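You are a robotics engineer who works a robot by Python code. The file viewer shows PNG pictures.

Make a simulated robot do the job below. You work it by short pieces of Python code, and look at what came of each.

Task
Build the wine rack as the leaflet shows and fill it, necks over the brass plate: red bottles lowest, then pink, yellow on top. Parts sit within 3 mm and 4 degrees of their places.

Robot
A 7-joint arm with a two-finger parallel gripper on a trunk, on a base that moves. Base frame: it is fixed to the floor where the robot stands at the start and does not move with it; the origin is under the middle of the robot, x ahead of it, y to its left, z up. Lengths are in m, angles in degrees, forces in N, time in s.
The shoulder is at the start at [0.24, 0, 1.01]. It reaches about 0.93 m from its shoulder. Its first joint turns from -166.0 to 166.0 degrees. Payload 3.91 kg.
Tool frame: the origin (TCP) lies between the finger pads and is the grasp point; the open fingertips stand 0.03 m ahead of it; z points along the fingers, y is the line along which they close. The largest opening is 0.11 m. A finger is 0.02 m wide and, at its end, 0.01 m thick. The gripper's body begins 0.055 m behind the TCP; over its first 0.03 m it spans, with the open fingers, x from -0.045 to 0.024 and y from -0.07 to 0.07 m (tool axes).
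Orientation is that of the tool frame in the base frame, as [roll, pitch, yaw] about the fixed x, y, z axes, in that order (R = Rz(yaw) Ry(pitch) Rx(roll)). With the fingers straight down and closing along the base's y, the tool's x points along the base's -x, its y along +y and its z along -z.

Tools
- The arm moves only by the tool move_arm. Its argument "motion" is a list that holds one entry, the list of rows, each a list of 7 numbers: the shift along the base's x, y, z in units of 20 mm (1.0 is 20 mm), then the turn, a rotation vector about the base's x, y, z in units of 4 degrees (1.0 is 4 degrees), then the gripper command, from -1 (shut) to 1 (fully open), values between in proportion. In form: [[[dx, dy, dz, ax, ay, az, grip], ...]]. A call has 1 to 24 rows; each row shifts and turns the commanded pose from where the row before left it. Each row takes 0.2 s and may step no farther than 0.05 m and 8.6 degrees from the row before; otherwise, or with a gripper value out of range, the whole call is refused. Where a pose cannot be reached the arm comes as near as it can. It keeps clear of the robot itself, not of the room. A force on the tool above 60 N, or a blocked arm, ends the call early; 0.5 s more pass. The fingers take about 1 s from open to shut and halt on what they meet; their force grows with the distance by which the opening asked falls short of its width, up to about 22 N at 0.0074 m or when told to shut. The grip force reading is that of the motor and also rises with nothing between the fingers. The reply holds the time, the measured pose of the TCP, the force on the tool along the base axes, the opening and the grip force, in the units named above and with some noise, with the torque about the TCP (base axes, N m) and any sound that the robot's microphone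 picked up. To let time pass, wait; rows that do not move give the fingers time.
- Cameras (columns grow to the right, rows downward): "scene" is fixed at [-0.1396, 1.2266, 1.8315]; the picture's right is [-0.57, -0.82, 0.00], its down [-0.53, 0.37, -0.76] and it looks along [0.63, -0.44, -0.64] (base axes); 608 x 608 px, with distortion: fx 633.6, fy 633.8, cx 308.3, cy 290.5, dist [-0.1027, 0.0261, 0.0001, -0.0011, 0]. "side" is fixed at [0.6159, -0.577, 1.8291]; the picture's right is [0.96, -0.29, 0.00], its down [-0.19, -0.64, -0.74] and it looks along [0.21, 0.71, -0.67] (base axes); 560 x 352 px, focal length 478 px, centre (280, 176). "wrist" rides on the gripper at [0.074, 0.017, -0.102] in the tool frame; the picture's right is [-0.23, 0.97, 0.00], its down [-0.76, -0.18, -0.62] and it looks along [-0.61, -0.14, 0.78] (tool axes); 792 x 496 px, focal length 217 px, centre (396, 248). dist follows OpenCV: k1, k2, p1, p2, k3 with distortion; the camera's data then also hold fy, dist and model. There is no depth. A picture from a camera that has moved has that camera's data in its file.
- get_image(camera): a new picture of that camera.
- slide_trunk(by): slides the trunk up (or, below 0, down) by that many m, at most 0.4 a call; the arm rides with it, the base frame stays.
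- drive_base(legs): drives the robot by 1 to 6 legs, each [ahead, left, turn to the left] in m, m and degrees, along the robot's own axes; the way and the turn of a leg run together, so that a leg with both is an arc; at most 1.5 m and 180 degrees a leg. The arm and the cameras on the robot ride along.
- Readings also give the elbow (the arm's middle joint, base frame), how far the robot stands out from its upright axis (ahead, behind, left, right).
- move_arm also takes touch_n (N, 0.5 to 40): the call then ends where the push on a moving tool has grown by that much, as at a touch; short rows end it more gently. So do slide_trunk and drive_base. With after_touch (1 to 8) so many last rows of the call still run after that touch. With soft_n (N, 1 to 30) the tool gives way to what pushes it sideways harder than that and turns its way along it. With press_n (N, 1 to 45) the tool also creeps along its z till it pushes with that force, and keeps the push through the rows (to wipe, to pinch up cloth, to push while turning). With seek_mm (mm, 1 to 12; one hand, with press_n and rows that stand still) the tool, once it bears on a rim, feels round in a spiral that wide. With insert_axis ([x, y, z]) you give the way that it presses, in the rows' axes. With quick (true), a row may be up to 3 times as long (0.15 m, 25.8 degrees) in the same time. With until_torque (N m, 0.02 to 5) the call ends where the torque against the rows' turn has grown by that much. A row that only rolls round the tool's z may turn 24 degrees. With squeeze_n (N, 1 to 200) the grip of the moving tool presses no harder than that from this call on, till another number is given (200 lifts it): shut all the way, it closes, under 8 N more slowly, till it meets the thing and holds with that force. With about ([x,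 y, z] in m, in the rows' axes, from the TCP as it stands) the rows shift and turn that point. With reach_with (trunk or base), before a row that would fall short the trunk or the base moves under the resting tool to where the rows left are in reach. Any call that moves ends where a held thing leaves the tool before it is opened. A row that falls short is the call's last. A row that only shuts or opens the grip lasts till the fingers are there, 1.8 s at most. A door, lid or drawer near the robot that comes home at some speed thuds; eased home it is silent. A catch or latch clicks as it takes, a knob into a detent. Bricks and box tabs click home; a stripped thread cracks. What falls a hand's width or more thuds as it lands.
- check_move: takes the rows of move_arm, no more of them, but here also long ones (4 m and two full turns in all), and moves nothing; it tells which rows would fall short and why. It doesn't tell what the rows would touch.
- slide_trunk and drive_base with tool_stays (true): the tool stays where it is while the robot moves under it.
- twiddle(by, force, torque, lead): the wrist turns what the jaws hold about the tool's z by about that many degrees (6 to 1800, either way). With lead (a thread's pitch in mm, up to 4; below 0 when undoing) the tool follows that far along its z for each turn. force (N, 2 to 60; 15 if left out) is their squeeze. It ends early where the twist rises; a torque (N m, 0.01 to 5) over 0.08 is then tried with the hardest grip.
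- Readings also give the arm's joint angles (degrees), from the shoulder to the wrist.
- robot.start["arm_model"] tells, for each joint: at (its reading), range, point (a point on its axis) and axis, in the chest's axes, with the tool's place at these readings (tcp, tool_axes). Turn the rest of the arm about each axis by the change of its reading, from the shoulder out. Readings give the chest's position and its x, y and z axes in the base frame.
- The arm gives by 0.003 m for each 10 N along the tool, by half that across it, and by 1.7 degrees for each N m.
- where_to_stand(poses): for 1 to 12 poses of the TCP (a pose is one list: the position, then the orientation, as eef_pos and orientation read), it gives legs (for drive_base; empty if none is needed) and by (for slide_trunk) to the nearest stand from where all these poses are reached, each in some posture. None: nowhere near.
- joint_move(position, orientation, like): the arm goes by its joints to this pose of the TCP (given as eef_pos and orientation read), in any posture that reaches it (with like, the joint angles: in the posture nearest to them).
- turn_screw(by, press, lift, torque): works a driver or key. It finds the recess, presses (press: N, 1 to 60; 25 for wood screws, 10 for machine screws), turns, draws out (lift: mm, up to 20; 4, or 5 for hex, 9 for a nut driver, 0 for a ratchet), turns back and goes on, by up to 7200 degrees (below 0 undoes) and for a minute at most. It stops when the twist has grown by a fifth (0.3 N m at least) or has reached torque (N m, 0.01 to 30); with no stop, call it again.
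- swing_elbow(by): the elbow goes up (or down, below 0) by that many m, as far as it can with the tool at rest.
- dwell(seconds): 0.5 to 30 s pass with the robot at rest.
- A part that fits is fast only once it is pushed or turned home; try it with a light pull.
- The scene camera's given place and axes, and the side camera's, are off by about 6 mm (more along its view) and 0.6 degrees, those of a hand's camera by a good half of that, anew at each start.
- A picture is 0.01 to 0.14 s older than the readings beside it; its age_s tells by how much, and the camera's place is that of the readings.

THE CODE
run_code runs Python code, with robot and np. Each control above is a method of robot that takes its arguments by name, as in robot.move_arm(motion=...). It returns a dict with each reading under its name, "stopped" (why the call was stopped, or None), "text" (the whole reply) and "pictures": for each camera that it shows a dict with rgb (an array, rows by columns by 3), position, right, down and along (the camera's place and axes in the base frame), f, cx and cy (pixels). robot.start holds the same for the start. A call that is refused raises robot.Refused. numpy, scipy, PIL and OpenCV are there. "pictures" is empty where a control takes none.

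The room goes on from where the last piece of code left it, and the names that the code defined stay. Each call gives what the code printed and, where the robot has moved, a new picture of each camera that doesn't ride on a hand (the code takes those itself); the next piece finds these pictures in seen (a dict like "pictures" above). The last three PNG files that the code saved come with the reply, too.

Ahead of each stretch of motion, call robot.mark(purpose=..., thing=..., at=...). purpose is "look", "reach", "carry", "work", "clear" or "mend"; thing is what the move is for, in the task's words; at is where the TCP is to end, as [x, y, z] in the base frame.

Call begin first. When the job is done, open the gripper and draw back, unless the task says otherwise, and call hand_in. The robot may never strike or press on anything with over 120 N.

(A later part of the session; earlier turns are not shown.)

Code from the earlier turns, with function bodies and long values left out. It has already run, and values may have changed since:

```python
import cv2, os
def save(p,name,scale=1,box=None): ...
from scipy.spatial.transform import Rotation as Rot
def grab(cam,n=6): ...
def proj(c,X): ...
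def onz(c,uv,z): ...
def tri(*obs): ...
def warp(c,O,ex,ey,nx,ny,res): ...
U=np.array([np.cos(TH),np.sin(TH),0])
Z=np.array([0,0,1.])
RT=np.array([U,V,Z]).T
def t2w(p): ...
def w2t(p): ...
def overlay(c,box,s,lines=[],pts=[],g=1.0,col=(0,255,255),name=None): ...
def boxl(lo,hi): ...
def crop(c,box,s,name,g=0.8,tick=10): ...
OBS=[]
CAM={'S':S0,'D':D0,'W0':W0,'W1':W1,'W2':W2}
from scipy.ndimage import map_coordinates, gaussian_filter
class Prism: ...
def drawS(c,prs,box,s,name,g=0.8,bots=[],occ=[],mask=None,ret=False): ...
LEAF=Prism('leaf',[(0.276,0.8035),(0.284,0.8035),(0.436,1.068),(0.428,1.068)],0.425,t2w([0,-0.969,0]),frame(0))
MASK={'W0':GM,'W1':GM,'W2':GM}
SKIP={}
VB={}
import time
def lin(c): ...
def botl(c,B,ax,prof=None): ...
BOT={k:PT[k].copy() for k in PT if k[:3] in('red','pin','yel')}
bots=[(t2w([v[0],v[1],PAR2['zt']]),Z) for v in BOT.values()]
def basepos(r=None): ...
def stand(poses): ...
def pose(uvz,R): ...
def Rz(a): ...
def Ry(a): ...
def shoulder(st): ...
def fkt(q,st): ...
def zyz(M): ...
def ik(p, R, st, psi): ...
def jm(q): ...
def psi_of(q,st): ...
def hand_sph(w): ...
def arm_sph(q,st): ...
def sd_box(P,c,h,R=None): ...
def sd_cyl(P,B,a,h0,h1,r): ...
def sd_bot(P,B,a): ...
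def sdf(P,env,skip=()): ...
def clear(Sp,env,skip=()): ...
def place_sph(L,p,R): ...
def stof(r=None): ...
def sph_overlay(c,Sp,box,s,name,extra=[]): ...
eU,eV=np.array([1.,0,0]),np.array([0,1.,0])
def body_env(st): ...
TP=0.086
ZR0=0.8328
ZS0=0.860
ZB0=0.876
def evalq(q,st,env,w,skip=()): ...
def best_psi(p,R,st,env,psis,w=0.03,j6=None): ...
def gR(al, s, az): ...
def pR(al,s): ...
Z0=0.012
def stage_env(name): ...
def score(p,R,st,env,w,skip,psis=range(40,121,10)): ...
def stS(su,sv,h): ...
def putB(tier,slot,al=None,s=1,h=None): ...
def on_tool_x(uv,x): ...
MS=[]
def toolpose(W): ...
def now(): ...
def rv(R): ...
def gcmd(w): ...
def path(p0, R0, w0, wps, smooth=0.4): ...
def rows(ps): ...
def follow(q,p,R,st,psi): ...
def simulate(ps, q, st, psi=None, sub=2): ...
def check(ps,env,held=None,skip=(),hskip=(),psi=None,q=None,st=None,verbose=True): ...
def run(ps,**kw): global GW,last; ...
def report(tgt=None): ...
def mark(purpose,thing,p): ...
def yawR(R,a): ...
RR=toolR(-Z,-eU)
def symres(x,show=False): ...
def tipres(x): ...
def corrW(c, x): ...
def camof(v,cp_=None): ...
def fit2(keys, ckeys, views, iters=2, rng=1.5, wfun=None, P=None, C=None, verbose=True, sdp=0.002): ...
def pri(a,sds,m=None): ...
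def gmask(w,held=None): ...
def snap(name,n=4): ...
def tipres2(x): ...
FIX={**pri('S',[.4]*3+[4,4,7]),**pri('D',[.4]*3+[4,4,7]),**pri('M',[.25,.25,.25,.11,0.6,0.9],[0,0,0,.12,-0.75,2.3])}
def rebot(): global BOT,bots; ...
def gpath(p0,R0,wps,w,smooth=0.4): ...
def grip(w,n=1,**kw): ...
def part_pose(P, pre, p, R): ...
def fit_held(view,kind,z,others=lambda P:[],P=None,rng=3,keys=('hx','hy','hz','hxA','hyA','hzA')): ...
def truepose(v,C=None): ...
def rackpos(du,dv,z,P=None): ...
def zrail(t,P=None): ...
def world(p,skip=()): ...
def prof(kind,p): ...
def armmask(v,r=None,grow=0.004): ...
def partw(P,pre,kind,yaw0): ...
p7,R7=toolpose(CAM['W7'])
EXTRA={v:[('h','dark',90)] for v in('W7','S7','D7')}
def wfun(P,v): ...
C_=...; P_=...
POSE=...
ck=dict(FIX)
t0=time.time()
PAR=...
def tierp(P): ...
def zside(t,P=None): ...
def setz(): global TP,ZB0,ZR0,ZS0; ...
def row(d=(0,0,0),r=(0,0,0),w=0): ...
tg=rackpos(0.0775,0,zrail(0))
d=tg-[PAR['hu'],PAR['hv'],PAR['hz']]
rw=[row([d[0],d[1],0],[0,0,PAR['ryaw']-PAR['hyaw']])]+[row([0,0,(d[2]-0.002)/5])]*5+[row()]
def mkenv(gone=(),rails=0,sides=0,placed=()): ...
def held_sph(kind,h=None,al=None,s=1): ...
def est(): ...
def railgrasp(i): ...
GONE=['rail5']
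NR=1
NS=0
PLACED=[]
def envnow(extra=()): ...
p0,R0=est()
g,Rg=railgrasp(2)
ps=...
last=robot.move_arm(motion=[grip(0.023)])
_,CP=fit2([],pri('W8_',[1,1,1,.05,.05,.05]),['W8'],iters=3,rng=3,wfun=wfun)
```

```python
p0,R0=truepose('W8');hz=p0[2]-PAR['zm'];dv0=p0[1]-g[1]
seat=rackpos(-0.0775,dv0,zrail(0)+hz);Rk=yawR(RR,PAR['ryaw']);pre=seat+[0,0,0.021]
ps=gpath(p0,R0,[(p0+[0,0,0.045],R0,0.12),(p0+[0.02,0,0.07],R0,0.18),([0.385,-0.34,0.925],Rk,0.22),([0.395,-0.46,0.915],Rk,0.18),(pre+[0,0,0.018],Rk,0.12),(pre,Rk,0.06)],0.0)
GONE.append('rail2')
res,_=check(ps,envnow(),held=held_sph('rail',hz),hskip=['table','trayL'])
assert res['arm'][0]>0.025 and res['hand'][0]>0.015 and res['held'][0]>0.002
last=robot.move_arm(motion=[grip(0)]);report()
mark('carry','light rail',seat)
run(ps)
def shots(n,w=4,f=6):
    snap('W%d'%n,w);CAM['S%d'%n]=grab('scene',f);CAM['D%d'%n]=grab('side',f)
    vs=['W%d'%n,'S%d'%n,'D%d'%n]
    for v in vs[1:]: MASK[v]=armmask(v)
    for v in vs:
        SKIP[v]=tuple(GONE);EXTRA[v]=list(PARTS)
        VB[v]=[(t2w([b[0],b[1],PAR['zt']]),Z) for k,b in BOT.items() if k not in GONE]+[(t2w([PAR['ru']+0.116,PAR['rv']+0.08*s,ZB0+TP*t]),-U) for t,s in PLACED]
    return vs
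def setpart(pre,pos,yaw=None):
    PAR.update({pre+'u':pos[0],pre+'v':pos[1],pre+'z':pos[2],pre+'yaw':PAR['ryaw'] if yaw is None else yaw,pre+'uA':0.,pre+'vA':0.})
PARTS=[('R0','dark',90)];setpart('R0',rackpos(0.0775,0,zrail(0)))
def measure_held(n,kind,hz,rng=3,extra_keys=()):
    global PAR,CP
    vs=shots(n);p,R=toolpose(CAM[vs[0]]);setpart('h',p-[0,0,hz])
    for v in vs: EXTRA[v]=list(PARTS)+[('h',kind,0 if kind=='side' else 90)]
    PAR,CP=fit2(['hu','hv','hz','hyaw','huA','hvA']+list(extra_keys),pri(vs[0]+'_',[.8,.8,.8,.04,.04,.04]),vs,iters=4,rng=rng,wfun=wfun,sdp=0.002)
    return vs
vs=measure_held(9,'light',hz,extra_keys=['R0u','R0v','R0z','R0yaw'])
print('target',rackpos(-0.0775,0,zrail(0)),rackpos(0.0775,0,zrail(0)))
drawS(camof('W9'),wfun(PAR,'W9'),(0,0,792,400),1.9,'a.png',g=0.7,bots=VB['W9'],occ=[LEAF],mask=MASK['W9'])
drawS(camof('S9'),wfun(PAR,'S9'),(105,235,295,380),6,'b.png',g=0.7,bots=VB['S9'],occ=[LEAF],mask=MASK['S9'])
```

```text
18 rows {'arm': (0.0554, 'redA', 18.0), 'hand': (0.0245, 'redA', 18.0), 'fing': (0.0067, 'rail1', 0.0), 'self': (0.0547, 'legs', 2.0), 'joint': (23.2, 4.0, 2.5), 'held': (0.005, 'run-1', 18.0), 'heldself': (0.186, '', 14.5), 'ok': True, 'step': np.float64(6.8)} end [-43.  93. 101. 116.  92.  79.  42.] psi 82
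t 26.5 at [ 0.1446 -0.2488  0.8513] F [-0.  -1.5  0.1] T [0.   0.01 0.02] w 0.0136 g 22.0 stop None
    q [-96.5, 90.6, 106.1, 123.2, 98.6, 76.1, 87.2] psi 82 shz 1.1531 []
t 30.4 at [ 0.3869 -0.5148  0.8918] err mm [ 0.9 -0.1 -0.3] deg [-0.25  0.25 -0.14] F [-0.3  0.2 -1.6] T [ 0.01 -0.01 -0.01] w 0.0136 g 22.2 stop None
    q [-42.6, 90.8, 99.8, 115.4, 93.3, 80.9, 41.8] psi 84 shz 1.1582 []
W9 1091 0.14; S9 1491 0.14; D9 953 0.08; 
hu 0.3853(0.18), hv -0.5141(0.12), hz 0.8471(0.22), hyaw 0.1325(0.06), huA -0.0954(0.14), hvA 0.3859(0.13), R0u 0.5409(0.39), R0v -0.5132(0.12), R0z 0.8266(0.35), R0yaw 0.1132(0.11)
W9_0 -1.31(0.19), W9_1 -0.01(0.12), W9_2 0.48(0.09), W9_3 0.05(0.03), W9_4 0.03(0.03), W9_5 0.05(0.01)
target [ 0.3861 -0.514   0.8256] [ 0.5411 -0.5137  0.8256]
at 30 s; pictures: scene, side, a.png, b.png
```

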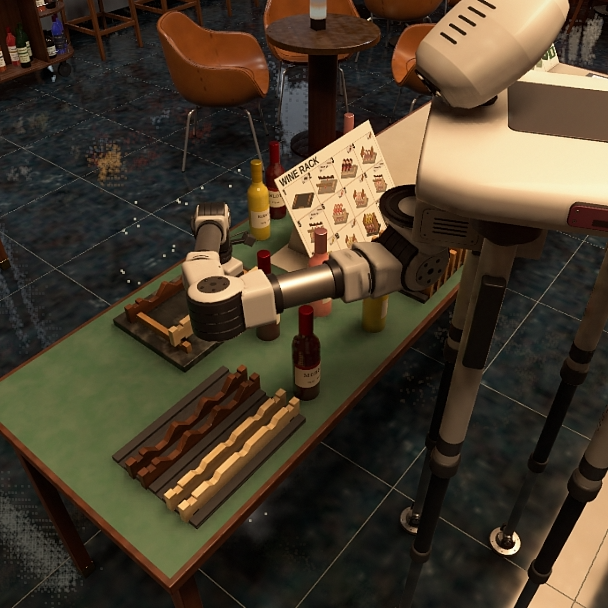

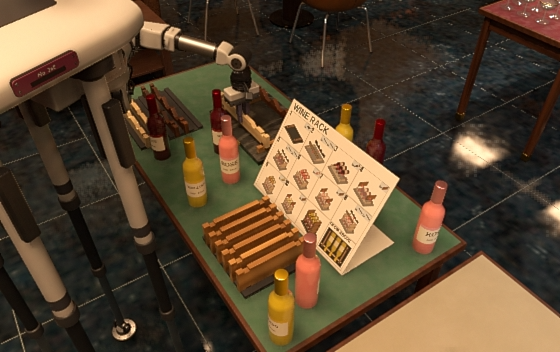

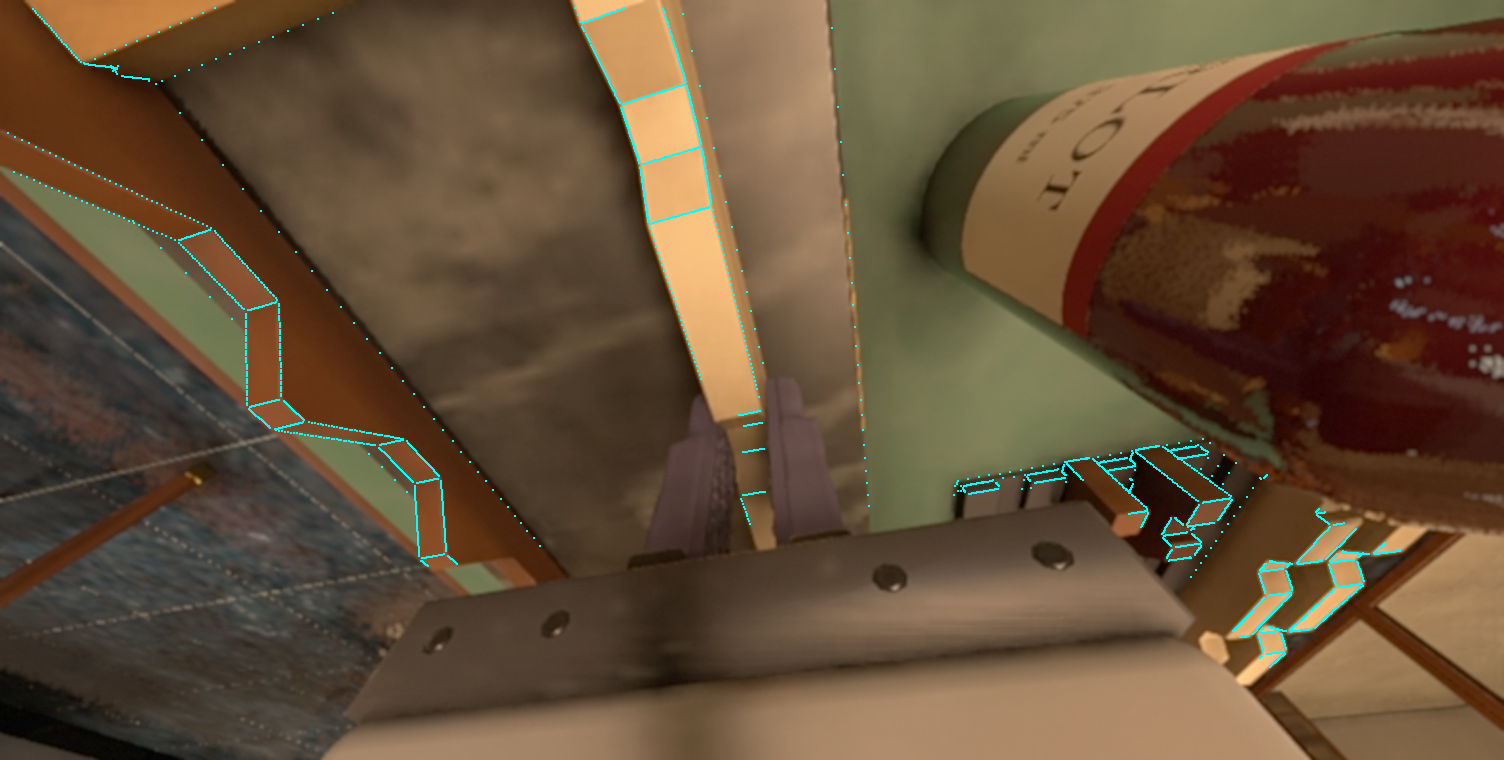

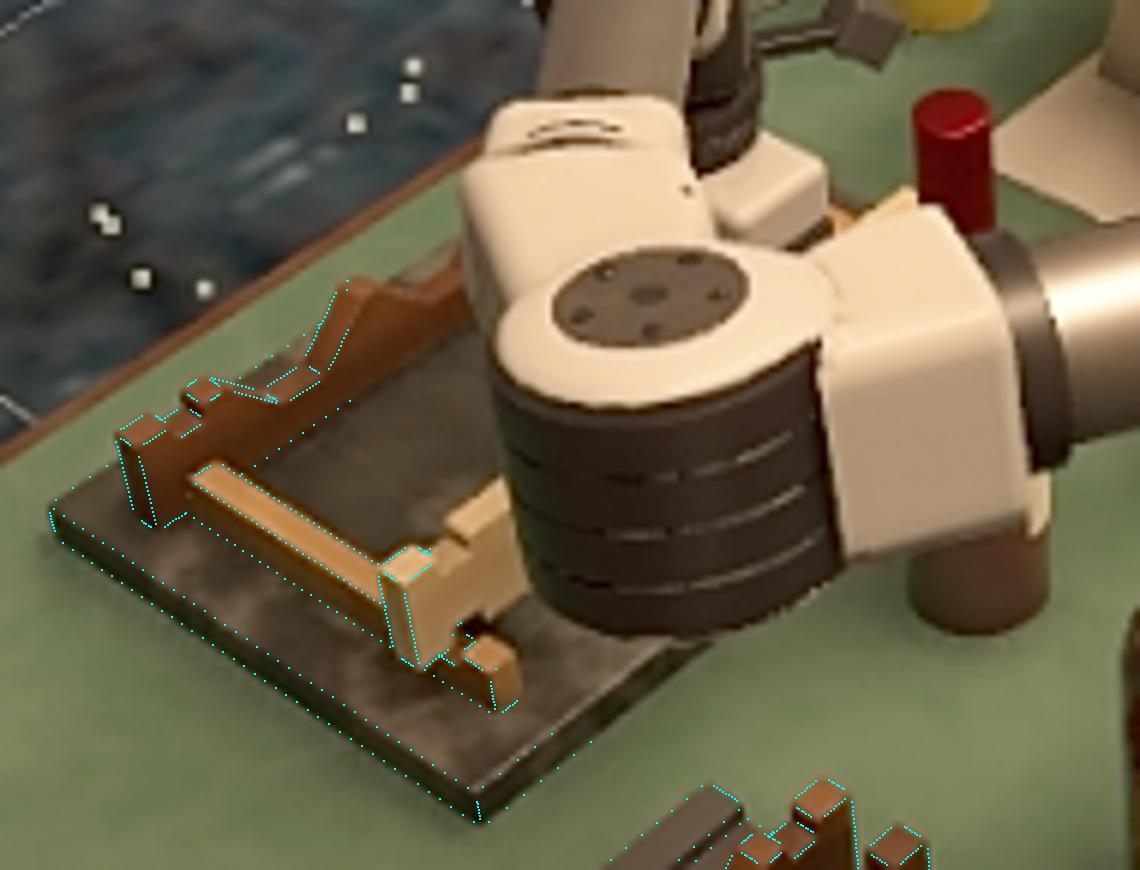

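```python
def insert(view,tg,yaw=None,gain_tilt=0.8,over=0.002):
    global last
    yaw=PAR['ryaw'] if yaw is None else yaw
    p0,R0=truepose(view);h=np.array([PAR['hu'],PAR['hv'],PAR['hz']]);r=np.array([-PAR['huA']*gain_tilt,-PAR['hvA']*gain_tilt,yaw-PAR['hyaw']])
    d=tg-(p0+Rot.from_rotvec(np.radians(r)).as_matrix()@(h-p0));print('shift',d*1000,'turn',r)
    dz0=-max(0,min(0.003,-d[2]-0.019));n=int(np.ceil(-(d[2]-over-dz0)/0.004))
    rw=[row([d[0],d[1],dz0],r)]+[row([0,0,(d[2]-over-dz0)/n])]*n+[row()]
    last=robot.move_arm(motion=[rw],touch_n=4);p,R=report((p0+d,Rot.from_rotvec(np.radians(r)).as_matrix()@R0));return p0+d
goal=insert('W9',rackpos(-0.0775,0.0002,zrail(0)))
```

```text
shift [  0.5197   0.1627 -21.479 ] turn [ 0.0763 -0.3087 -0.0038]
t 32.1 at [ 0.3867 -0.515   0.8775] err mm [ 0.7 -0.4  6.6] deg [ 0.29 -0.1   0.12] F [-1.1  0.3 -1.5] T [0.01 0.02 0.07] w 0.0136 g 22.4 stop stopped in row 6: the force on the tool changed by as much as was asked; the commanded pose now lies on the row's line, as far along as the tool got
    q [-42.3, 89.9, 101.4, 115.0, 95.2, 79.8, 41.5] psi 84 shz 1.1582 []
at 32 s; pictures: scene, side
```

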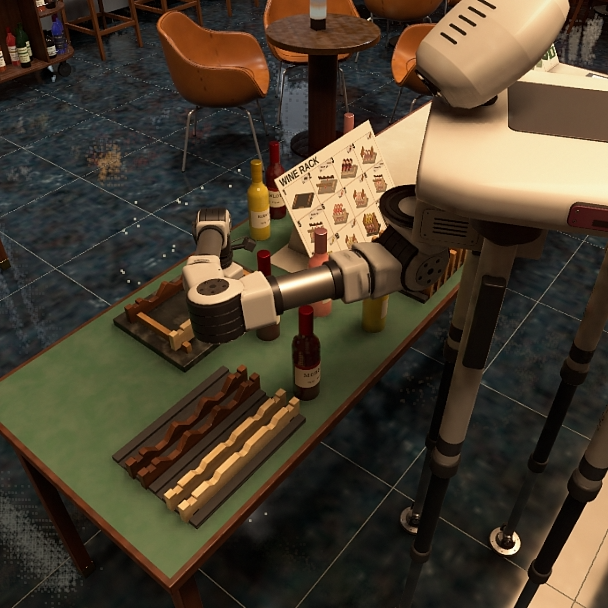

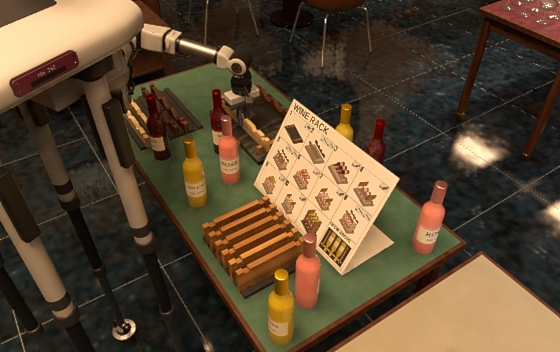

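```python
vs=measure_held(10,'light',hz)
print('target',rackpos(-0.0775,0,zrail(0)))
drawS(camof('W10'),wfun(PAR,'W10'),(0,0,792,400),1.9,'a.png',g=0.7,bots=VB['W10'],occ=[LEAF],mask=MASK['W10'])
drawS(camof('S10'),wfun(PAR,'S10'),(150,315,205,365),18,'b.png',g=0.7,bots=VB['S10'],occ=[LEAF])
drawS(camof('D10'),wfun(PAR,'D10'),(205,95,285,165),12,'c.png',g=0.7,bots=VB['D10'],occ=[LEAF],mask=MASK['D10'])
```

```text
W10 1032 0.16; S10 1483 0.14; D10 939 0.08; 
hu 0.3866(0.17), hv -0.5139(0.11), hz 0.8326(0.23), hyaw 0.1179(0.06), huA 0.1189(0.15), hvA 0.0027(0.14)
W10_0 -0.26(0.16), W10_1 0.24(0.09), W10_2 0.59(0.08), W10_3 0.00(0.03), W10_4 0.02(0.02), W10_5 -0.04(0.01)
target [ 0.3861 -0.514   0.8256]
at 32 s; pictures: a.png, b.png, c.png
```

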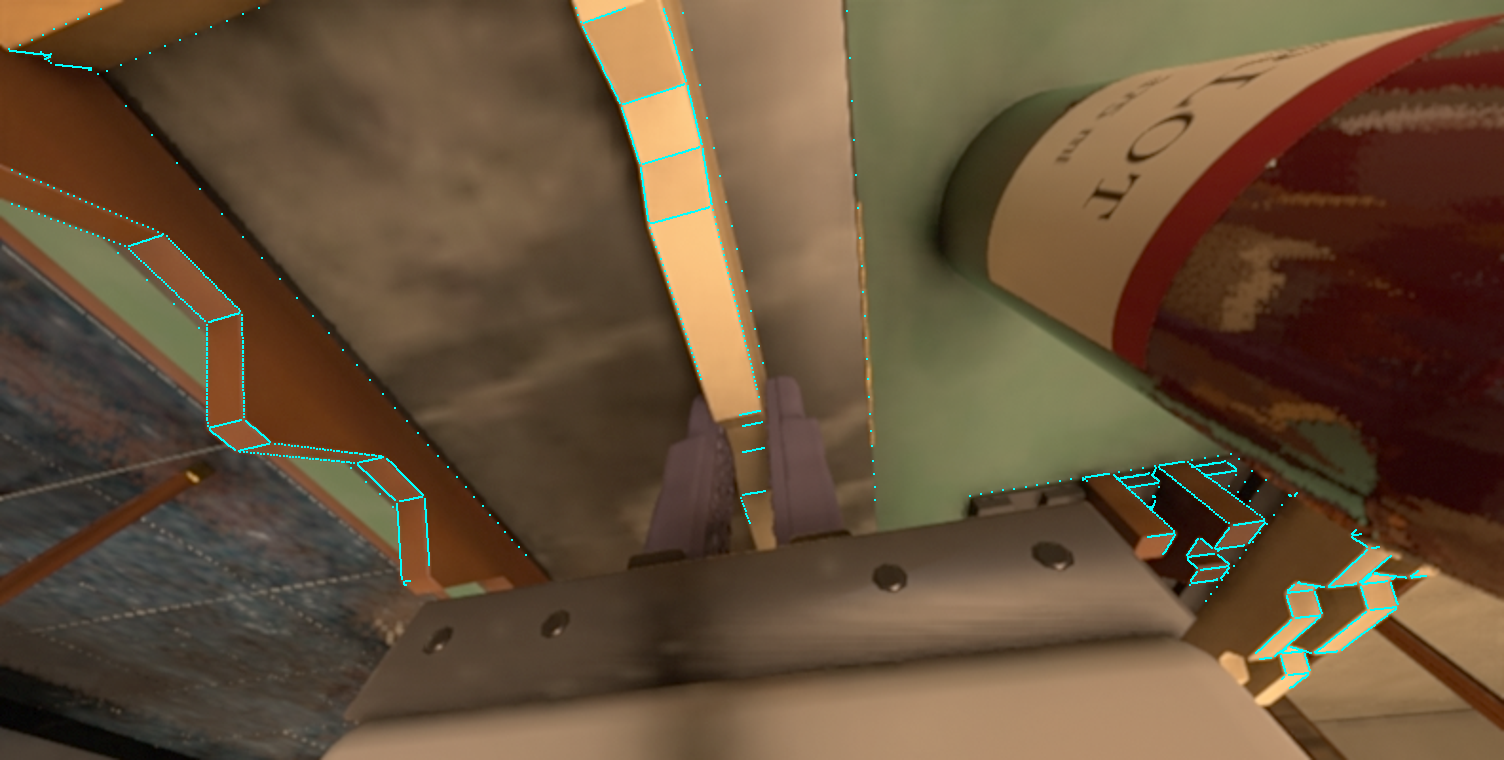

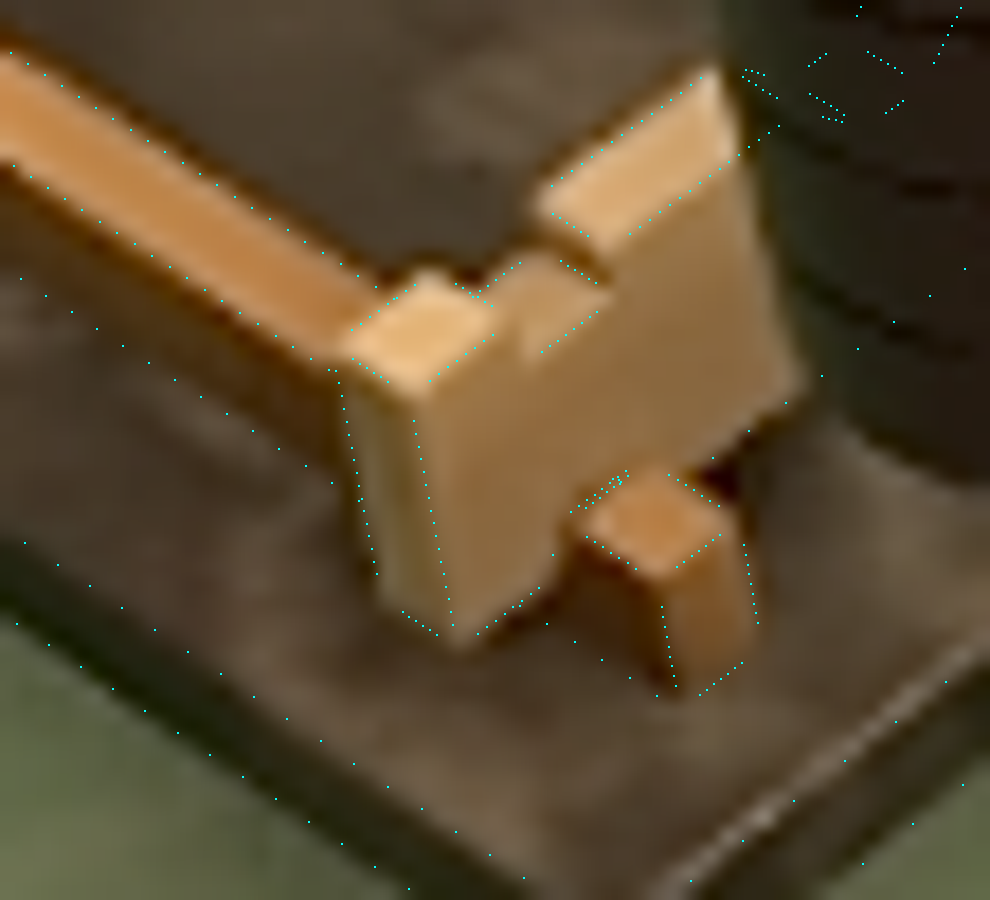

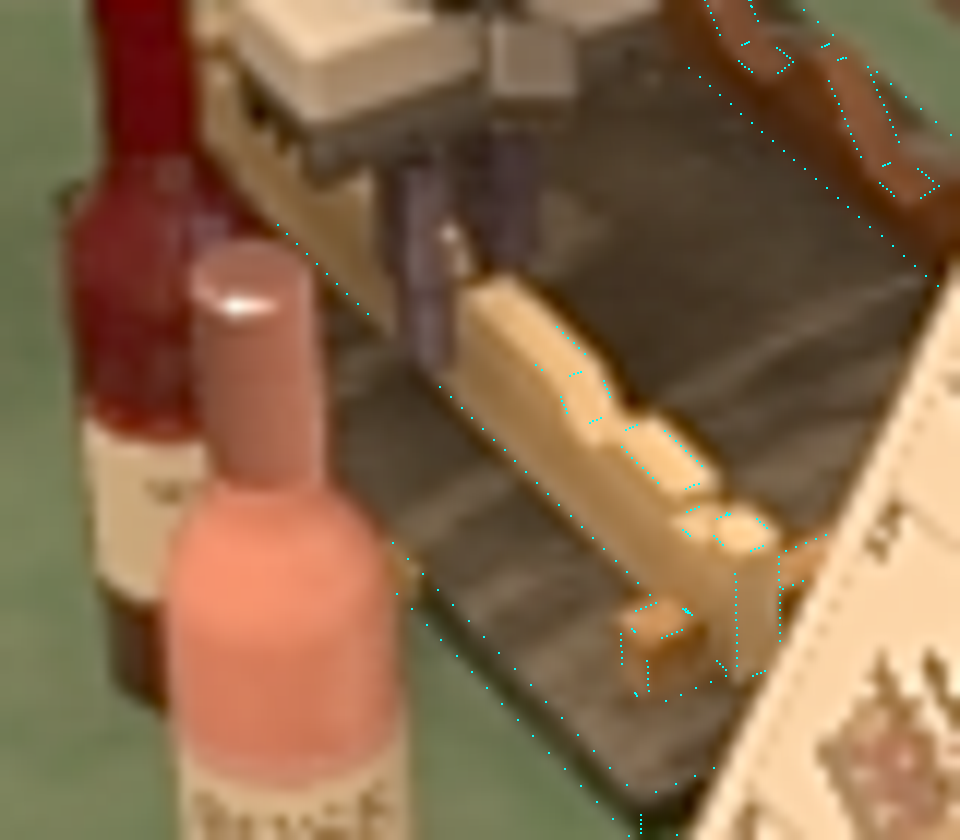

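```python
p0,R0=truepose('W10')
last=robot.move_arm(motion=[[row([-0.0005,0,-0.002]),row([0,0,-0.0035]),row([0,0,-0.0035]),row()]],touch_n=5);p,R=report((p0+[-0.0005,0,-0.007],R0))
```

```text
t 33.5 at [ 0.3859 -0.5151  0.8723] err mm [-0.1 -0.4  1.2] deg [0.1  0.05 0.03] F [-0.2  0.5  0.1] T [0.01 0.03 0.02] w 0.0136 g 22.2 stop stopped in row 4: the force on the tool changed by as much as was asked; the commanded pose now lies on the row's line, as far along as the tool got
    q [-42.2, 89.5, 102.1, 114.9, 95.9, 79.3, 41.4] psi 84 shz 1.1581 []
at 34 s; pictures: scene, side
```

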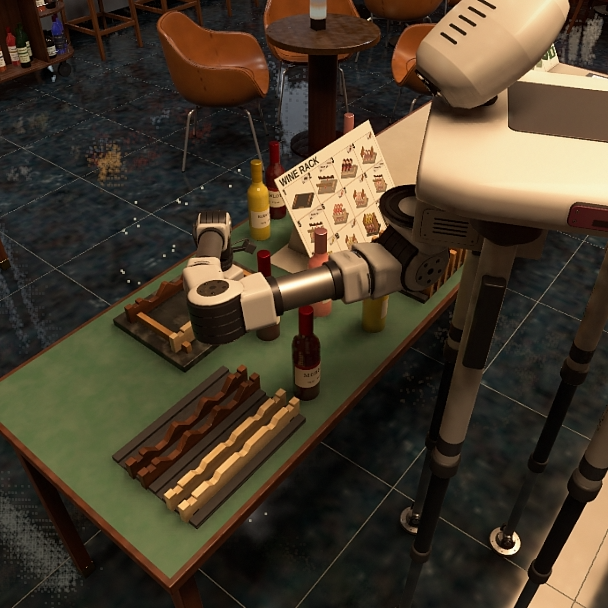

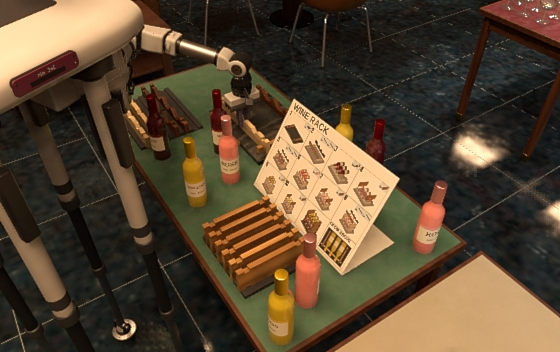

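```python
vs=measure_held(11,'light',hz)
PTL,PTR,PBR=[tri(*[(camof(c),uv) for n,c,uv in OBS if n==k])[0] for k in('leafTL','leafTR','leafBR')]
lex=(PTR-PTL)/np.linalg.norm(PTR-PTL);ley=PBR-PTR;ley-=lex*(ley@lex);LH=np.linalg.norm(ley);ley/=LH;LW=np.linalg.norm(PTR-PTL);print(LW,LH,w2t(PTL),w2t(PTR),w2t(PBR))
def panel(v,res=0.0002): return warp(camof(v),PTL+lex*0.305+ley*0.21,lex,ley,int(0.115/res),int(0.09/res),res)
CAM['D11']=grab('side',16)
ims=[panel(v) for v in('D11','W1','W2','W3')]
save(np.vstack([np.hstack(ims[:2]),np.hstack(ims[2:])]),'a.png')
```

```text
W11 1025 0.16; S11 1488 0.14; D11 950 0.07; 
hu 0.3867(0.18), hv -0.5138(0.12), hz 0.8262(0.23), hyaw 0.0997(0.06), huA 0.0237(0.16), hvA -0.0095(0.16)
W11_0 0.48(0.17), W11_1 0.57(0.09), W11_2 -0.50(0.08), W11_3 -0.06(0.03), W11_4 -0.08(0.02), W11_5 -0.06(0.01)
0.4219616410974765 0.29990841843790006 [ 0.4277 -0.7567  1.0659] [ 0.4418 -1.1785  1.0656] [ 0.2912 -1.1829  0.8063]
at 34 s; pictures: a.png
```

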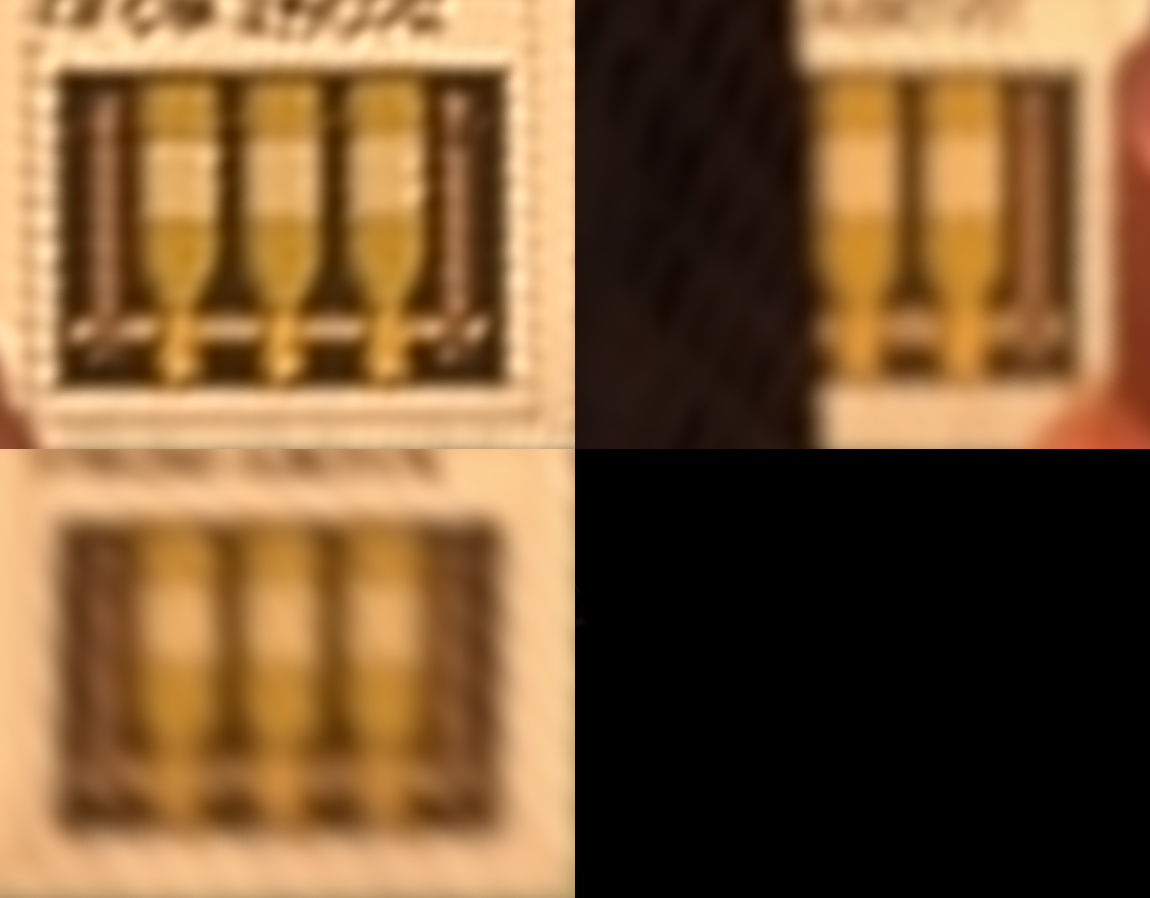

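```python
def unwrap(v,name,r=0.028,res=0.0005):
    c=camof(v);B=t2w([BOT[name][0],BOT[name][1],PAR['zt']]);d=c['position']-B;a0=np.arctan2(d[1],d[0]);a=a0+np.linspace(-1.2,1.2,120);h=np.arange(0.16,0,-res)
    X=B+np.stack([np.broadcast_to(r*np.cos(a),(len(h),120)),np.broadcast_to(r*np.sin(a),(len(h),120)),np.broadcast_to(h[:,None],(len(h),120))],-1)
    uv=proj(c,X.reshape(-1,3)).reshape(len(h),120,2).astype(np.float32)-.5
    return cv2.remap(c['rgb'],uv[...,0],uv[...,1],cv2.INTER_CUBIC),h
def edges1(y,x,lo,hi,sg):
    g=np.gradient(y)*sg;m=(x>lo)&(x<hi);i=np.where(m)[0][g[m].argmax()];w=np.maximum(g[max(i-10,0):i+11],0)**2;return (x[max(i-10,0):i+11]*w).sum()/w.sum()
ims=[]
for v,n in(('S','yelC'),('S','yelB'),('D','yelA'),('D','pinkA'),('D','pinkC'),('S','redB'),('W0','yelB')):
    im,h=unwrap(v,n);ims.append(im);y=((im[:,45:75,2]/255.)**2.2).mean(1);print(v,n,round(edges1(y,h,0.08,0.13,1),4),round(edges1(y,h,0.02,0.055,-1),4))
save(np.hstack(ims),'a.png',1.6)
for v in('D11','D','W1','W2'):
    im=(panel(v)/255.)**2.2;yy=np.arange(im.shape[0]).astype(float)
    cols=[c for c0 in((283,386) if v=='W1' else (179,283,386)) for c in range(c0-12,c0+12)];gaps=[c for c0 in((334,) if v=='W1' else (231,334)) for c in range(c0-5,c0+5)]
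    b=im[:,cols,2].mean(1);g=im[:,gaps,1].mean(1);e=im[:,485:492,1].mean(1) if v!='W2' else g
    l0,l1=edges1(b,yy,110,165,1),edges1(b,yy,190,240,-1);b0,b1=edges1(g,yy,50,90,-1),edges1(g,yy,365,410,1)
    w=np.maximum(g[305:352]-g[305:352].min(),0)**2;lr=(yy[305:352]*w).sum()/w.sum();sc=(b1-b0)/0.2495;c=(b0+b1)/2
    print(v,'scale',round(sc),'rail',round((c-lr)/sc,4),'label',round((c-l0)/sc,4),round((c-l1)/sc,4),'mid',round((c-(l0+l1)/2)/sc,4))
```

```text
S yelC 0.0961 0.045
S yelB 0.0957 0.0448
D yelA 0.0956 0.0442
D pinkA 0.0951 0.0434
D pinkC 0.0963 0.0434
S redB 0.0937 0.0413
W0 yelB 0.0957 0.0436
D11 scale 1307 rail -0.0764 label 0.0657 0.0119 mid 0.0388
D scale 1308 rail -0.0765 label 0.0655 0.012 mid 0.0387
W1 scale 1302 rail -0.0769 label 0.0673 0.0122 mid 0.0397
W2 scale 1297 rail -0.0751 label 0.0674 0.0187 mid 0.043
at 34 s; pictures: a.png
```

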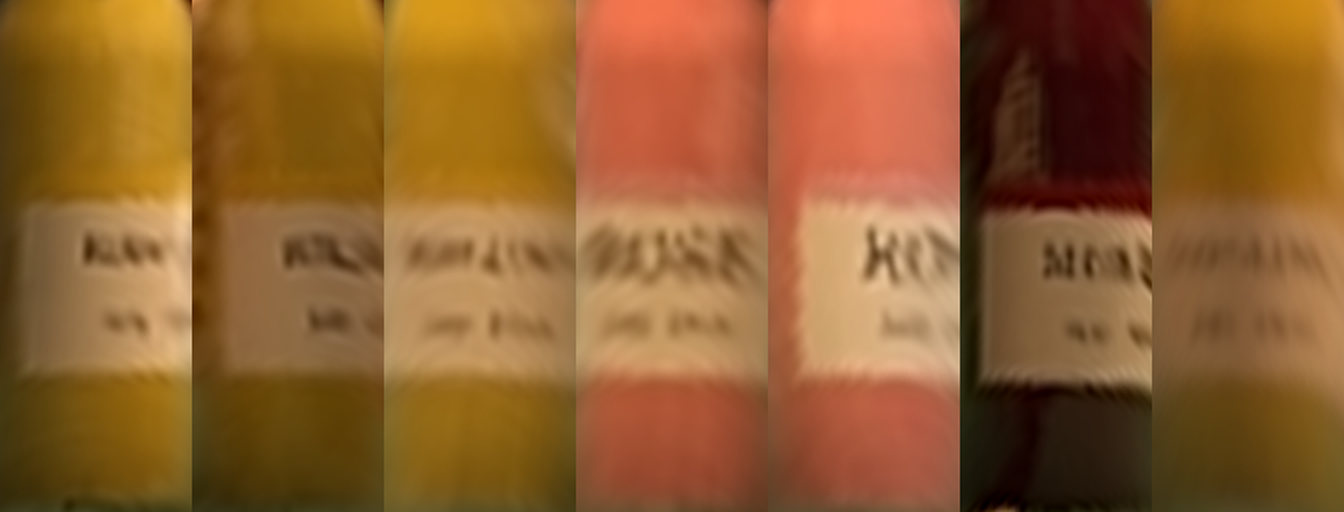

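```python
PAR['Hu']+=0.0005;setz()
NR=2;PARTS.append(('R1','light',90));setpart('R1',[PAR['hu'],PAR['hv'],PAR['hz']],PAR['hyaw'])
BOT['redB'][:2]=w2t(onz(camof('S'),(305.8,310.5),1.0333))[:2];print(BOT['redB'])
HG=0.10;AL=35;FOOT=0.1165
def graspB(name,az,al=None,h=None):
    R=gR(AL if al is None else al,1,az);b=BOT[name];return np.array([b[0],b[1],PAR['zt']+(h or HG)])-Z0*R[:,2],R
def putB(tier,slot,al=None,h=None):
    R=yawR(pR(AL if al is None else al,1),PAR['ryaw']);return rackpos(FOOT-(h or HG),0.08*slot,ZB0+TP*tier)-Z0*R[:,2],R
def scan(name,st,env,als=(35,),azs=range(-180,180,15),psis=(55,70,84),w=0.085):
    for al in als:
        for az in azs:
            p,R=graspB(name,az,al);H,n=hand_sph(w);Hs=place_sph(H,p,R);hc=clear(Hs,env,[name])
            if hc[0]<0.008: continue
            o=[]
            for psi in psis:
                for q in ik(p,R,st,psi):
                    if q[1]>0 and jm(q)>3:
                        A,_,_=arm_sph(q,st);c=clear(A,env);b=clear(np.r_[A[5:],Hs],body_env(st))
                        if c[0]>0.008 and b[0]>0: o.append('psi%d %d %s %s'%(psi,c[0]*1000,c[1],q.round().astype(int).tolist()))
            if o: print(al,az,'hand',int(hc[0]*1000),hc[1],' | '.join(o))
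st=stof()
print('redA');scan('redA',st,envnow(),psis=(65,84))
print('redB');scan('redB',st,envnow(['redA']),psis=(65,84))
for s in(-1,0,1):
    p,R=putB(0,s);print(s,[(q.round().astype(int).tolist(),evalq(q,st,envnow(['redA']),0.066)) for psi in(65,84) for q in ik(p,R,st,psi) if q[1]>0 and q[5]>0])
```

```text
0.0867116020782566 0.8260905102415875 0.853526466965559 0.873526466965559
[ 0.0964 -0.4657  1.0314]
redA
35 -180 hand 38 R1 psi65 80 redA [-24, 98, 118, 99, -132, -103, -41] | psi65 80 redA [-24, 98, 118, 99, 48, 103, 139]
35 -165 hand 37 R1 psi65 92 redA [-30, 98, 118, 99, -138, -97, -48] | psi65 92 redA [-30, 98, 118, 99, 42, 97, 132] | psi84 71 redB [-35, 85, 105, 99, -128, -108, -58] | psi84 71 redB [-35, 85, 105, 99, 52, 108, 122]
35 -150 hand 39 R1 psi65 99 R1 [-36, 99, 118, 101, -143, -90, -54] | psi65 99 R1 [-36, 99, 118, 101, 37, 90, 126] | psi84 77 redB [-41, 85, 105, 101, -132, -100, -65] | psi84 77 redB [-41, 85, 105, 101, 48, 100, 115]
35 -135 hand 44 R1 psi65 93 R1 [-42, 99, 118, 104, -147, -82, -60] | psi65 93 R1 [-42, 99, 118, 104, 33, 82, 120] | psi84 86 redB [-48, 85, 106, 104, -135, -91, -72] | psi84 86 redB [-48, 85, 106, 104, 45, 91, 108]
35 -120 hand 53 R1 psi65 92 R1 [-49, 100, 118, 109, -150, -72, -66] | psi65 92 R1 [-49, 100, 118, 109, 30, 72, 114] | psi84 91 R1 [-55, 85, 107, 109, -136, -81, -79] | psi84 91 R1 [-55, 85, 107, 109, 44, 81, 101]
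35 -105 hand 52 R1 psi65 102 R1 [-56, 100, 118, 115, -152, -61, -72] | psi65 102 R1 [-56, 100, 118, 115, 28, 61, 108] | psi84 100 R1 [-62, 86, 108, 115, -136, -70, -86] | psi84 100 R1 [-62, 86, 108, 115, 44, 70, 94]
35 -90 hand 50 R1 psi65 105 redA [-63, 101, 119, 121, -153, -48, -78] | psi65 105 redA [-63, 101, 119, 121, 27, 48, 102] | psi84 104 redA [-70, 86, 109, 121, -133, -58, -95] | psi84 104 redA [-70, 86, 109, 121, 47, 58, 85]
35 -75 hand 50 R1 psi65 86 redB [-69, 102, 120, 129, -152, -34, -85] | psi65 86 redB [-69, 102, 120, 129, 28, 34, 95] | psi84 80 redB [-77, 86, 111, 129, -128, -46, -106] | psi84 80 redB [-77, 86, 111, 129, 52, 46, 74]
35 -60 hand 52 redB psi65 51 redB [-74, 102, 122, 136, -146, -19, -97] | psi65 51 redB [-74, 102, 122, 136, 34, 19, 83] | psi84 42 redB [-83, 87, 114, 136, -115, -33, -123] | psi84 42 redB [-83, 87, 114, 136, 65, 33, 57]
35 135 hand 42 pinkA psi65 20 leaf [-13, 100, 118, 109, -111, -112, -22] | psi65 20 leaf [-13, 100, 118, 109, 69, 112, 158]
35 150 hand 39 R1 psi65 52 leaf [-16, 99, 118, 104, -119, -110, -28] | psi65 52 leaf [-16, 99, 118, 104, 61, 110, 152]
35 165 hand 37 R1 psi65 69 redA [-20, 99, 118, 101, -126, -107, -35] | psi65 69 redA [-20, 99, 118, 101, 54, 107, 145]
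redB
35 -180 hand 37 rail0 psi65 87 redB [-54, 102, 120, 130, -119, -99, -42] | psi65 87 redB [-54, 102, 120, 130, 61, 99, 138]
35 -165 hand 37 rail0 psi65 93 redB [-60, 102, 120, 127, -124, -95, -46] | psi65 93 redB [-60, 102, 120, 127, 56, 95, 134] | psi84 83 redB [-68, 86, 111, 127, -118, -110, -55] | psi84 83 redB [-68, 86, 111, 127, 62, 110, 125]
35 -150 hand 39 rail0 psi65 99 redB [-67, 101, 120, 126, -129, -91, -50] | psi65 99 redB [-67, 101, 120, 126, 51, 91, 130] | psi84 93 redB [-74, 86, 110, 126, -122, -105, -60] | psi84 93 redB [-74, 86, 110, 126, 58, 105, 120]
35 -135 hand 45 rail0 psi65 105 redB [-74, 101, 120, 126, -133, -86, -55] | psi65 105 redB [-74, 101, 120, 126, 47, 86, 125] | psi84 100 redB [-81, 86, 110, 126, -125, -100, -65] | psi84 100 redB [-81, 86, 110, 126, 55, 100, 115]
35 -120 hand 52 rail0 psi65 106 redB [-82, 102, 120, 126, -136, -81, -59] | psi65 106 redB [-82, 102, 120, 126, 44, 81, 121] | psi84 105 redB [-89, 86, 111, 126, -127, -93, -70] | psi84 105 redB [-89, 86, 111, 126, 53, 93, 110]
35 -105 hand 56 rail1 psi65 106 redB [-90, 102, 120, 128, -139, -74, -63] | psi65 106 redB [-90, 102, 120, 128, 41, 74, 117] | psi84 105 redB [-97, 86, 111, 128, -128, -87, -75] | psi84 105 redB [-97, 86, 111, 128, 52, 87, 105]
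35 -90 hand 56 rail1 psi65 105 redB [-98, 102, 121, 131, -140, -67, -68] | psi65 105 redB [-98, 102, 121, 131, 40, 67, 112] | psi84 104 redB [-105, 86, 112, 131, -129, -79, -81] | psi84 104 redB [-105, 86, 112, 131, 51, 79, 99]
35 -75 hand 56 rail0 psi65 105 redB [-106, 102, 121, 135, -141, -58, -73] | psi65 105 redB [-106, 102, 121, 135, 39, 58, 107] | psi84 104 redB [-114, 87, 113, 135, -128, -71, -86] | psi84 104 redB [-114, 87, 113, 135, 52, 71, 94]
35 -60 hand 55 rail1 psi65 105 redB [-115, 102, 123, 139, -140, -49, -78] | psi65 105 redB [-115, 102, 123, 139, 40, 49, 102]
35 135 hand 39 rail1 psi65 35 pinkA [-37, 102, 124, 142, -101, -106, -33] | psi65 35 pinkA [-37, 102, 124, 142, 79, 106, 147]
35 150 hand 36 rail1 psi65 64 pinkA [-43, 102, 122, 138, -108, -104, -36] | psi65 64 pinkA [-43, 102, 122, 138, 72, 104, 144]
35 165 hand 36 rail1 psi65 80 redB [-48, 102, 121, 133, -114, -102, -39] | psi65 80 redB [-48, 102, 121, 133, 66, 102, 141]
-1 [([-29, 103, 116, 121, 132, 52, 92], ((0.081, 'pinkA'), (0.0478, 'R1'), (0.0155, 'run-1'), (0.2176, 'torso'))), ([-35, 88, 106, 121, 135, 64, 106], ((0.0777, 'redB'), (0.0478, 'R1'), (0.0155, 'run-1'), (0.2364, 'torso')))]
0 [([-40, 103, 116, 120, 130, 45, 103], ((0.1132, 'redB'), (0.0479, 'R1'), (0.0354, 'base'), (0.19, 'torso'))), ([-46, 88, 106, 120, 131, 58, 117], ((0.0884, 'redB'), (0.0479, 'R1'), (0.0354, 'base'), (0.2084, 'torso')))]
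1 [([-49, 103, 116, 115, 124, 39, 117], ((0.1203, 'redB'), (0.048, 'R1'), (0.0155, 'run1'), (0.165, 'torso'))), ([-54, 88, 105, 115, 125, 52, 130], ((0.0993, 'redB'), (0.048, 'R1'), (0.0155, 'run1'), (0.1866, 'torso')))]
at 34 s; pictures: none, as the robot has not moved
```

```python
def slerpR(Ra,Rb,f): return Rot.from_rotvec(rv(Rb@Ra.T)*f).as_matrix()@Ra
def setw(ps,sched):
    # sched: [(from row, width)]
    out=[]
    for i,(p,R,w) in enumerate(ps):
        for k,x in sched:
            if i>=k: w=x
        out.append((p,R,w))
    return out
p0,R0=truepose('W11');g,Rg=graspB('redA',-120);pre=g-0.075*Rg[:,2]
psA=gpath(p0,R0,[(p0+[0,0.005,0.045],R0,0.12),(p0+[-0.015,0.05,0.09],slerpR(R0,Rg,0.55),0.2),(pre,Rg,0.15),(g,Rg,0.09)],0.023)
psA=setw(psA,[(3,0.088)])
check(psA,envnow(),skip=['R1']);print(robot.check_move(motion=[rows(psA)])['text'])
res,qs=check(psA,envnow(),skip=['R1'],verbose=False)
t,Rt=putB(0,0);print(np.degrees(np.linalg.norm(rv(Rt@Rg.T))),t)
for mid in ([0.36,-0.52,1.0],[0.38,-0.5,1.02]):
    psB=gpath(g,Rg,[(g+[0,0,0.04],Rg,0.1),(mid,slerpR(Rg,Rt,0.4),0.2),(t+[0,0,0.06],Rt,0.2),(t+[0,0,0.014],Rt,0.08)],0.056)
    check(psB,envnow(['redA']),held=held_sph('bot',HG,AL),hskip=['table'],q=qs[-1])
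```

```text
16 rows {'arm': (0.0451, 'redA', 0.0), 'hand': (0.0159, 'redA', 16.0), 'fing': (0.0155, 'redA', 14.0), 'self': (0.1757, 'legs', 16.0), 'joint': (15.2, 6.0, 11.0), 'ok': True, 'step': np.float64(9.3)} end [-58.  70.  96. 109.  56.  93.  91.] psi 103
every row is in reach
104.4199658432099 [ 0.4732 -0.5138  0.8834]
21 rows {'arm': (0.0667, 'redB', 21.0), 'hand': (0.0531, 'R1', 0.0), 'fing': (0.038, 'R0', 21.0), 'self': (0.1757, 'legs', 0.0), 'joint': (18.8, 6.0, 7.5), 'held': (-0.0106, 'R0', 21.0), 'heldself': (0.12, '', 10.0), 'ok': True, 'step': np.float64(7.5)} end [-49.  73.  95. 120. 134.  71. 130.] psi 103
21 rows {'arm': (0.0667, 'redB', 21.0), 'hand': (0.0531, 'R1', 0.0), 'fing': (0.038, 'R0', 21.0), 'self': (0.1757, 'legs', 0.0), 'joint': (16.5, 6.0, 8.0), 'held': (-0.0106, 'R0', 21.0), 'heldself': (0.115, '', 9.5), 'ok': True, 'step': np.float64(7.9)} end [-49.  73.  95. 120. 134.  71. 130.] psi 103
at 34 s; pictures: scene, side
```

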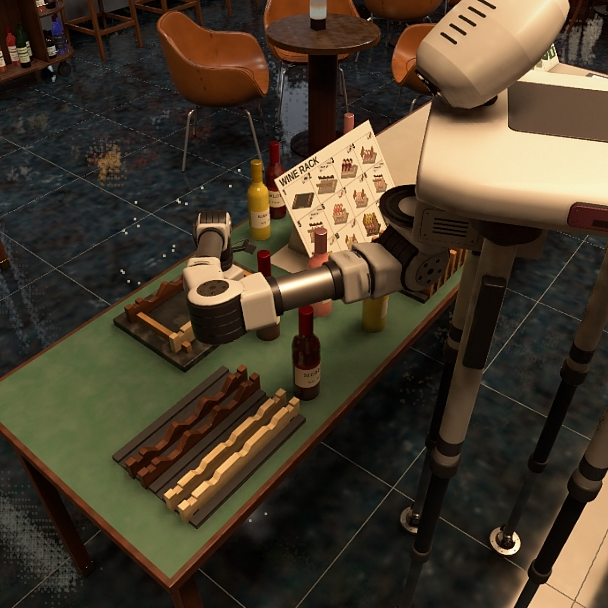

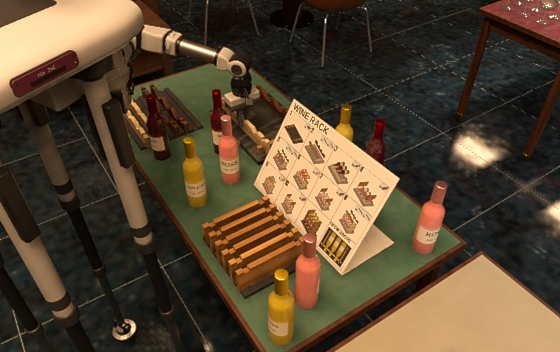

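```python
from scipy.ndimage import distance_transform_edt as edt
def prof_sdf(kind):
    P=np.array(prof(kind,PAR));r=0.001;p0=P.min(0)-0.06;sz=((P.max(0)-p0+0.06)/r).astype(int);m=np.zeros((sz[1],sz[0]),np.uint8);cv2.fillPoly(m,[np.round((P-p0)/r).astype(np.int32)],1)
    return (edt(1-m)-edt(m))*r,p0
PSD={k:prof_sdf(k) for k in('dark','light')}
def sd_rail(P,kind,O):
    D,p0=PSD[kind];q=P-O;x=(q[:,1]-p0[0])/0.001;y=(q[:,2]-p0[1])/0.001;xc=np.clip(x,0,D.shape[1]-1);yc=np.clip(y,0,D.shape[0]-1)
    d2=map_coordinates(D,[yc,xc],order=1)+np.hypot(x-xc,y-yc)*0.0007;d=np.c_[d2,np.abs(q[:,0])-0.007]
    return np.linalg.norm(np.maximum(d,0),axis=1)+np.minimum(d.max(1),0)
def sdf(P,env,skip=()):
    return {k:(sd_bot(P,*o[1:]) if o[0]=='bot' else sd_rail(P,*o[1:]) if o[0]=='rail' else sd_box(P,*o[1:])) for k,o in env.items() if k not in skip}
_mkenv=mkenv
def mkenv(gone=(),rails=0,sides=0,placed=()):
    e=_mkenv(gone,rails,sides,placed)
    for i in range(rails): e['R%d'%i]=('rail','dark' if i%2==0 else 'light',e['R%d'%i][1]-[0,0,0.022])
    for i in range(6):
        if 'rail%d'%i in e: e['rail%d'%i]=('rail','dark' if i>2 else 'light',np.array([PAR['lu']+i*PAR['lp'],PAR['lv'],PAR['zm']]))
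    return e
for psi in(70,115): check(psA,envnow(),skip=['R1'],psi=psi)
mark('clear','light rail',p0+[0,0,0.045])
last=robot.move_arm(motion=[grip(0.023)]);report()
mark('reach','red bottle',g)
run(psA)
vs=shots(12)
_,CP=fit2([],pri('W12_',[.8,.8,.8,.04,.04,.04]),['W12'],iters=3,rng=3,wfun=wfun);print(truepose('W12')[0]-g)
overlay(camof('W12'),(0,0,792,496),1.7,botl(camof('W12'),t2w([*BOT['redA'][:2],PAR['zt']]),Z),g=0.7,name='a.png')
crop(CAM['S12'],(180,180,380,380),5,'b.png',g=0.7)
```

```text
16 rows {'arm': (0.0451, 'redA', 0.0), 'hand': (0.0159, 'redA', 16.0), 'fing': (0.0155, 'redA', 14.0), 'self': (0.1576, 'torso', 7.0), 'joint': (19.2, 2.0, 4.5), 'ok': True, 'step': np.float64(11.8)} end [-51.  96. 115. 109.  34.  74. 110.] psi 70
16 rows {'arm': (0.0418, 'rail0', 16.0), 'hand': (0.0159, 'redA', 16.0), 'fing': (0.0155, 'redA', 14.0), 'self': (0.1608, 'legs', 16.0), 'joint': (7.5, 6.0, 11.0), 'ok': True, 'step': np.float64(7.7)} end [-59.  60.  89. 109.  62. 101.  86.] psi 115
t 34.3 at [ 0.3859 -0.5151  0.8723] F [ 0.3 -0.9  0.2] T [-0.01 -0.03 -0.02] w 0.0228 g 0.1 stop None
    q [-42.2, 89.5, 102.1, 114.9, 95.9, 79.3, 41.4] psi 84 shz 1.1582 []
t 37.8 at [ 0.2824 -0.5404  0.9067] err mm [-1.   1.8 -0.8] deg [ 0.11 -0.14 -0.02] F [0.4 0.6 0. ] T [-0.01  0.01 -0.01] w 0.0877 g 0.1 stop None
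    q [-58.1, 68.7, 95.1, 108.8, 56.9, 94.1, 90.4] psi 105 shz 1.1582 []
W12 965 0.22; 
W12_0 0.64(0.11), W12_1 -0.89(0.14), W12_2 0.17(0.04), W12_3 -0.01(0.03), W12_4 -0.03(0.02), W12_5 0.00(0.01)
[-0.0003  0.0009 -0.0007]
at 38 s; pictures: scene, side, a.png, b.png
```

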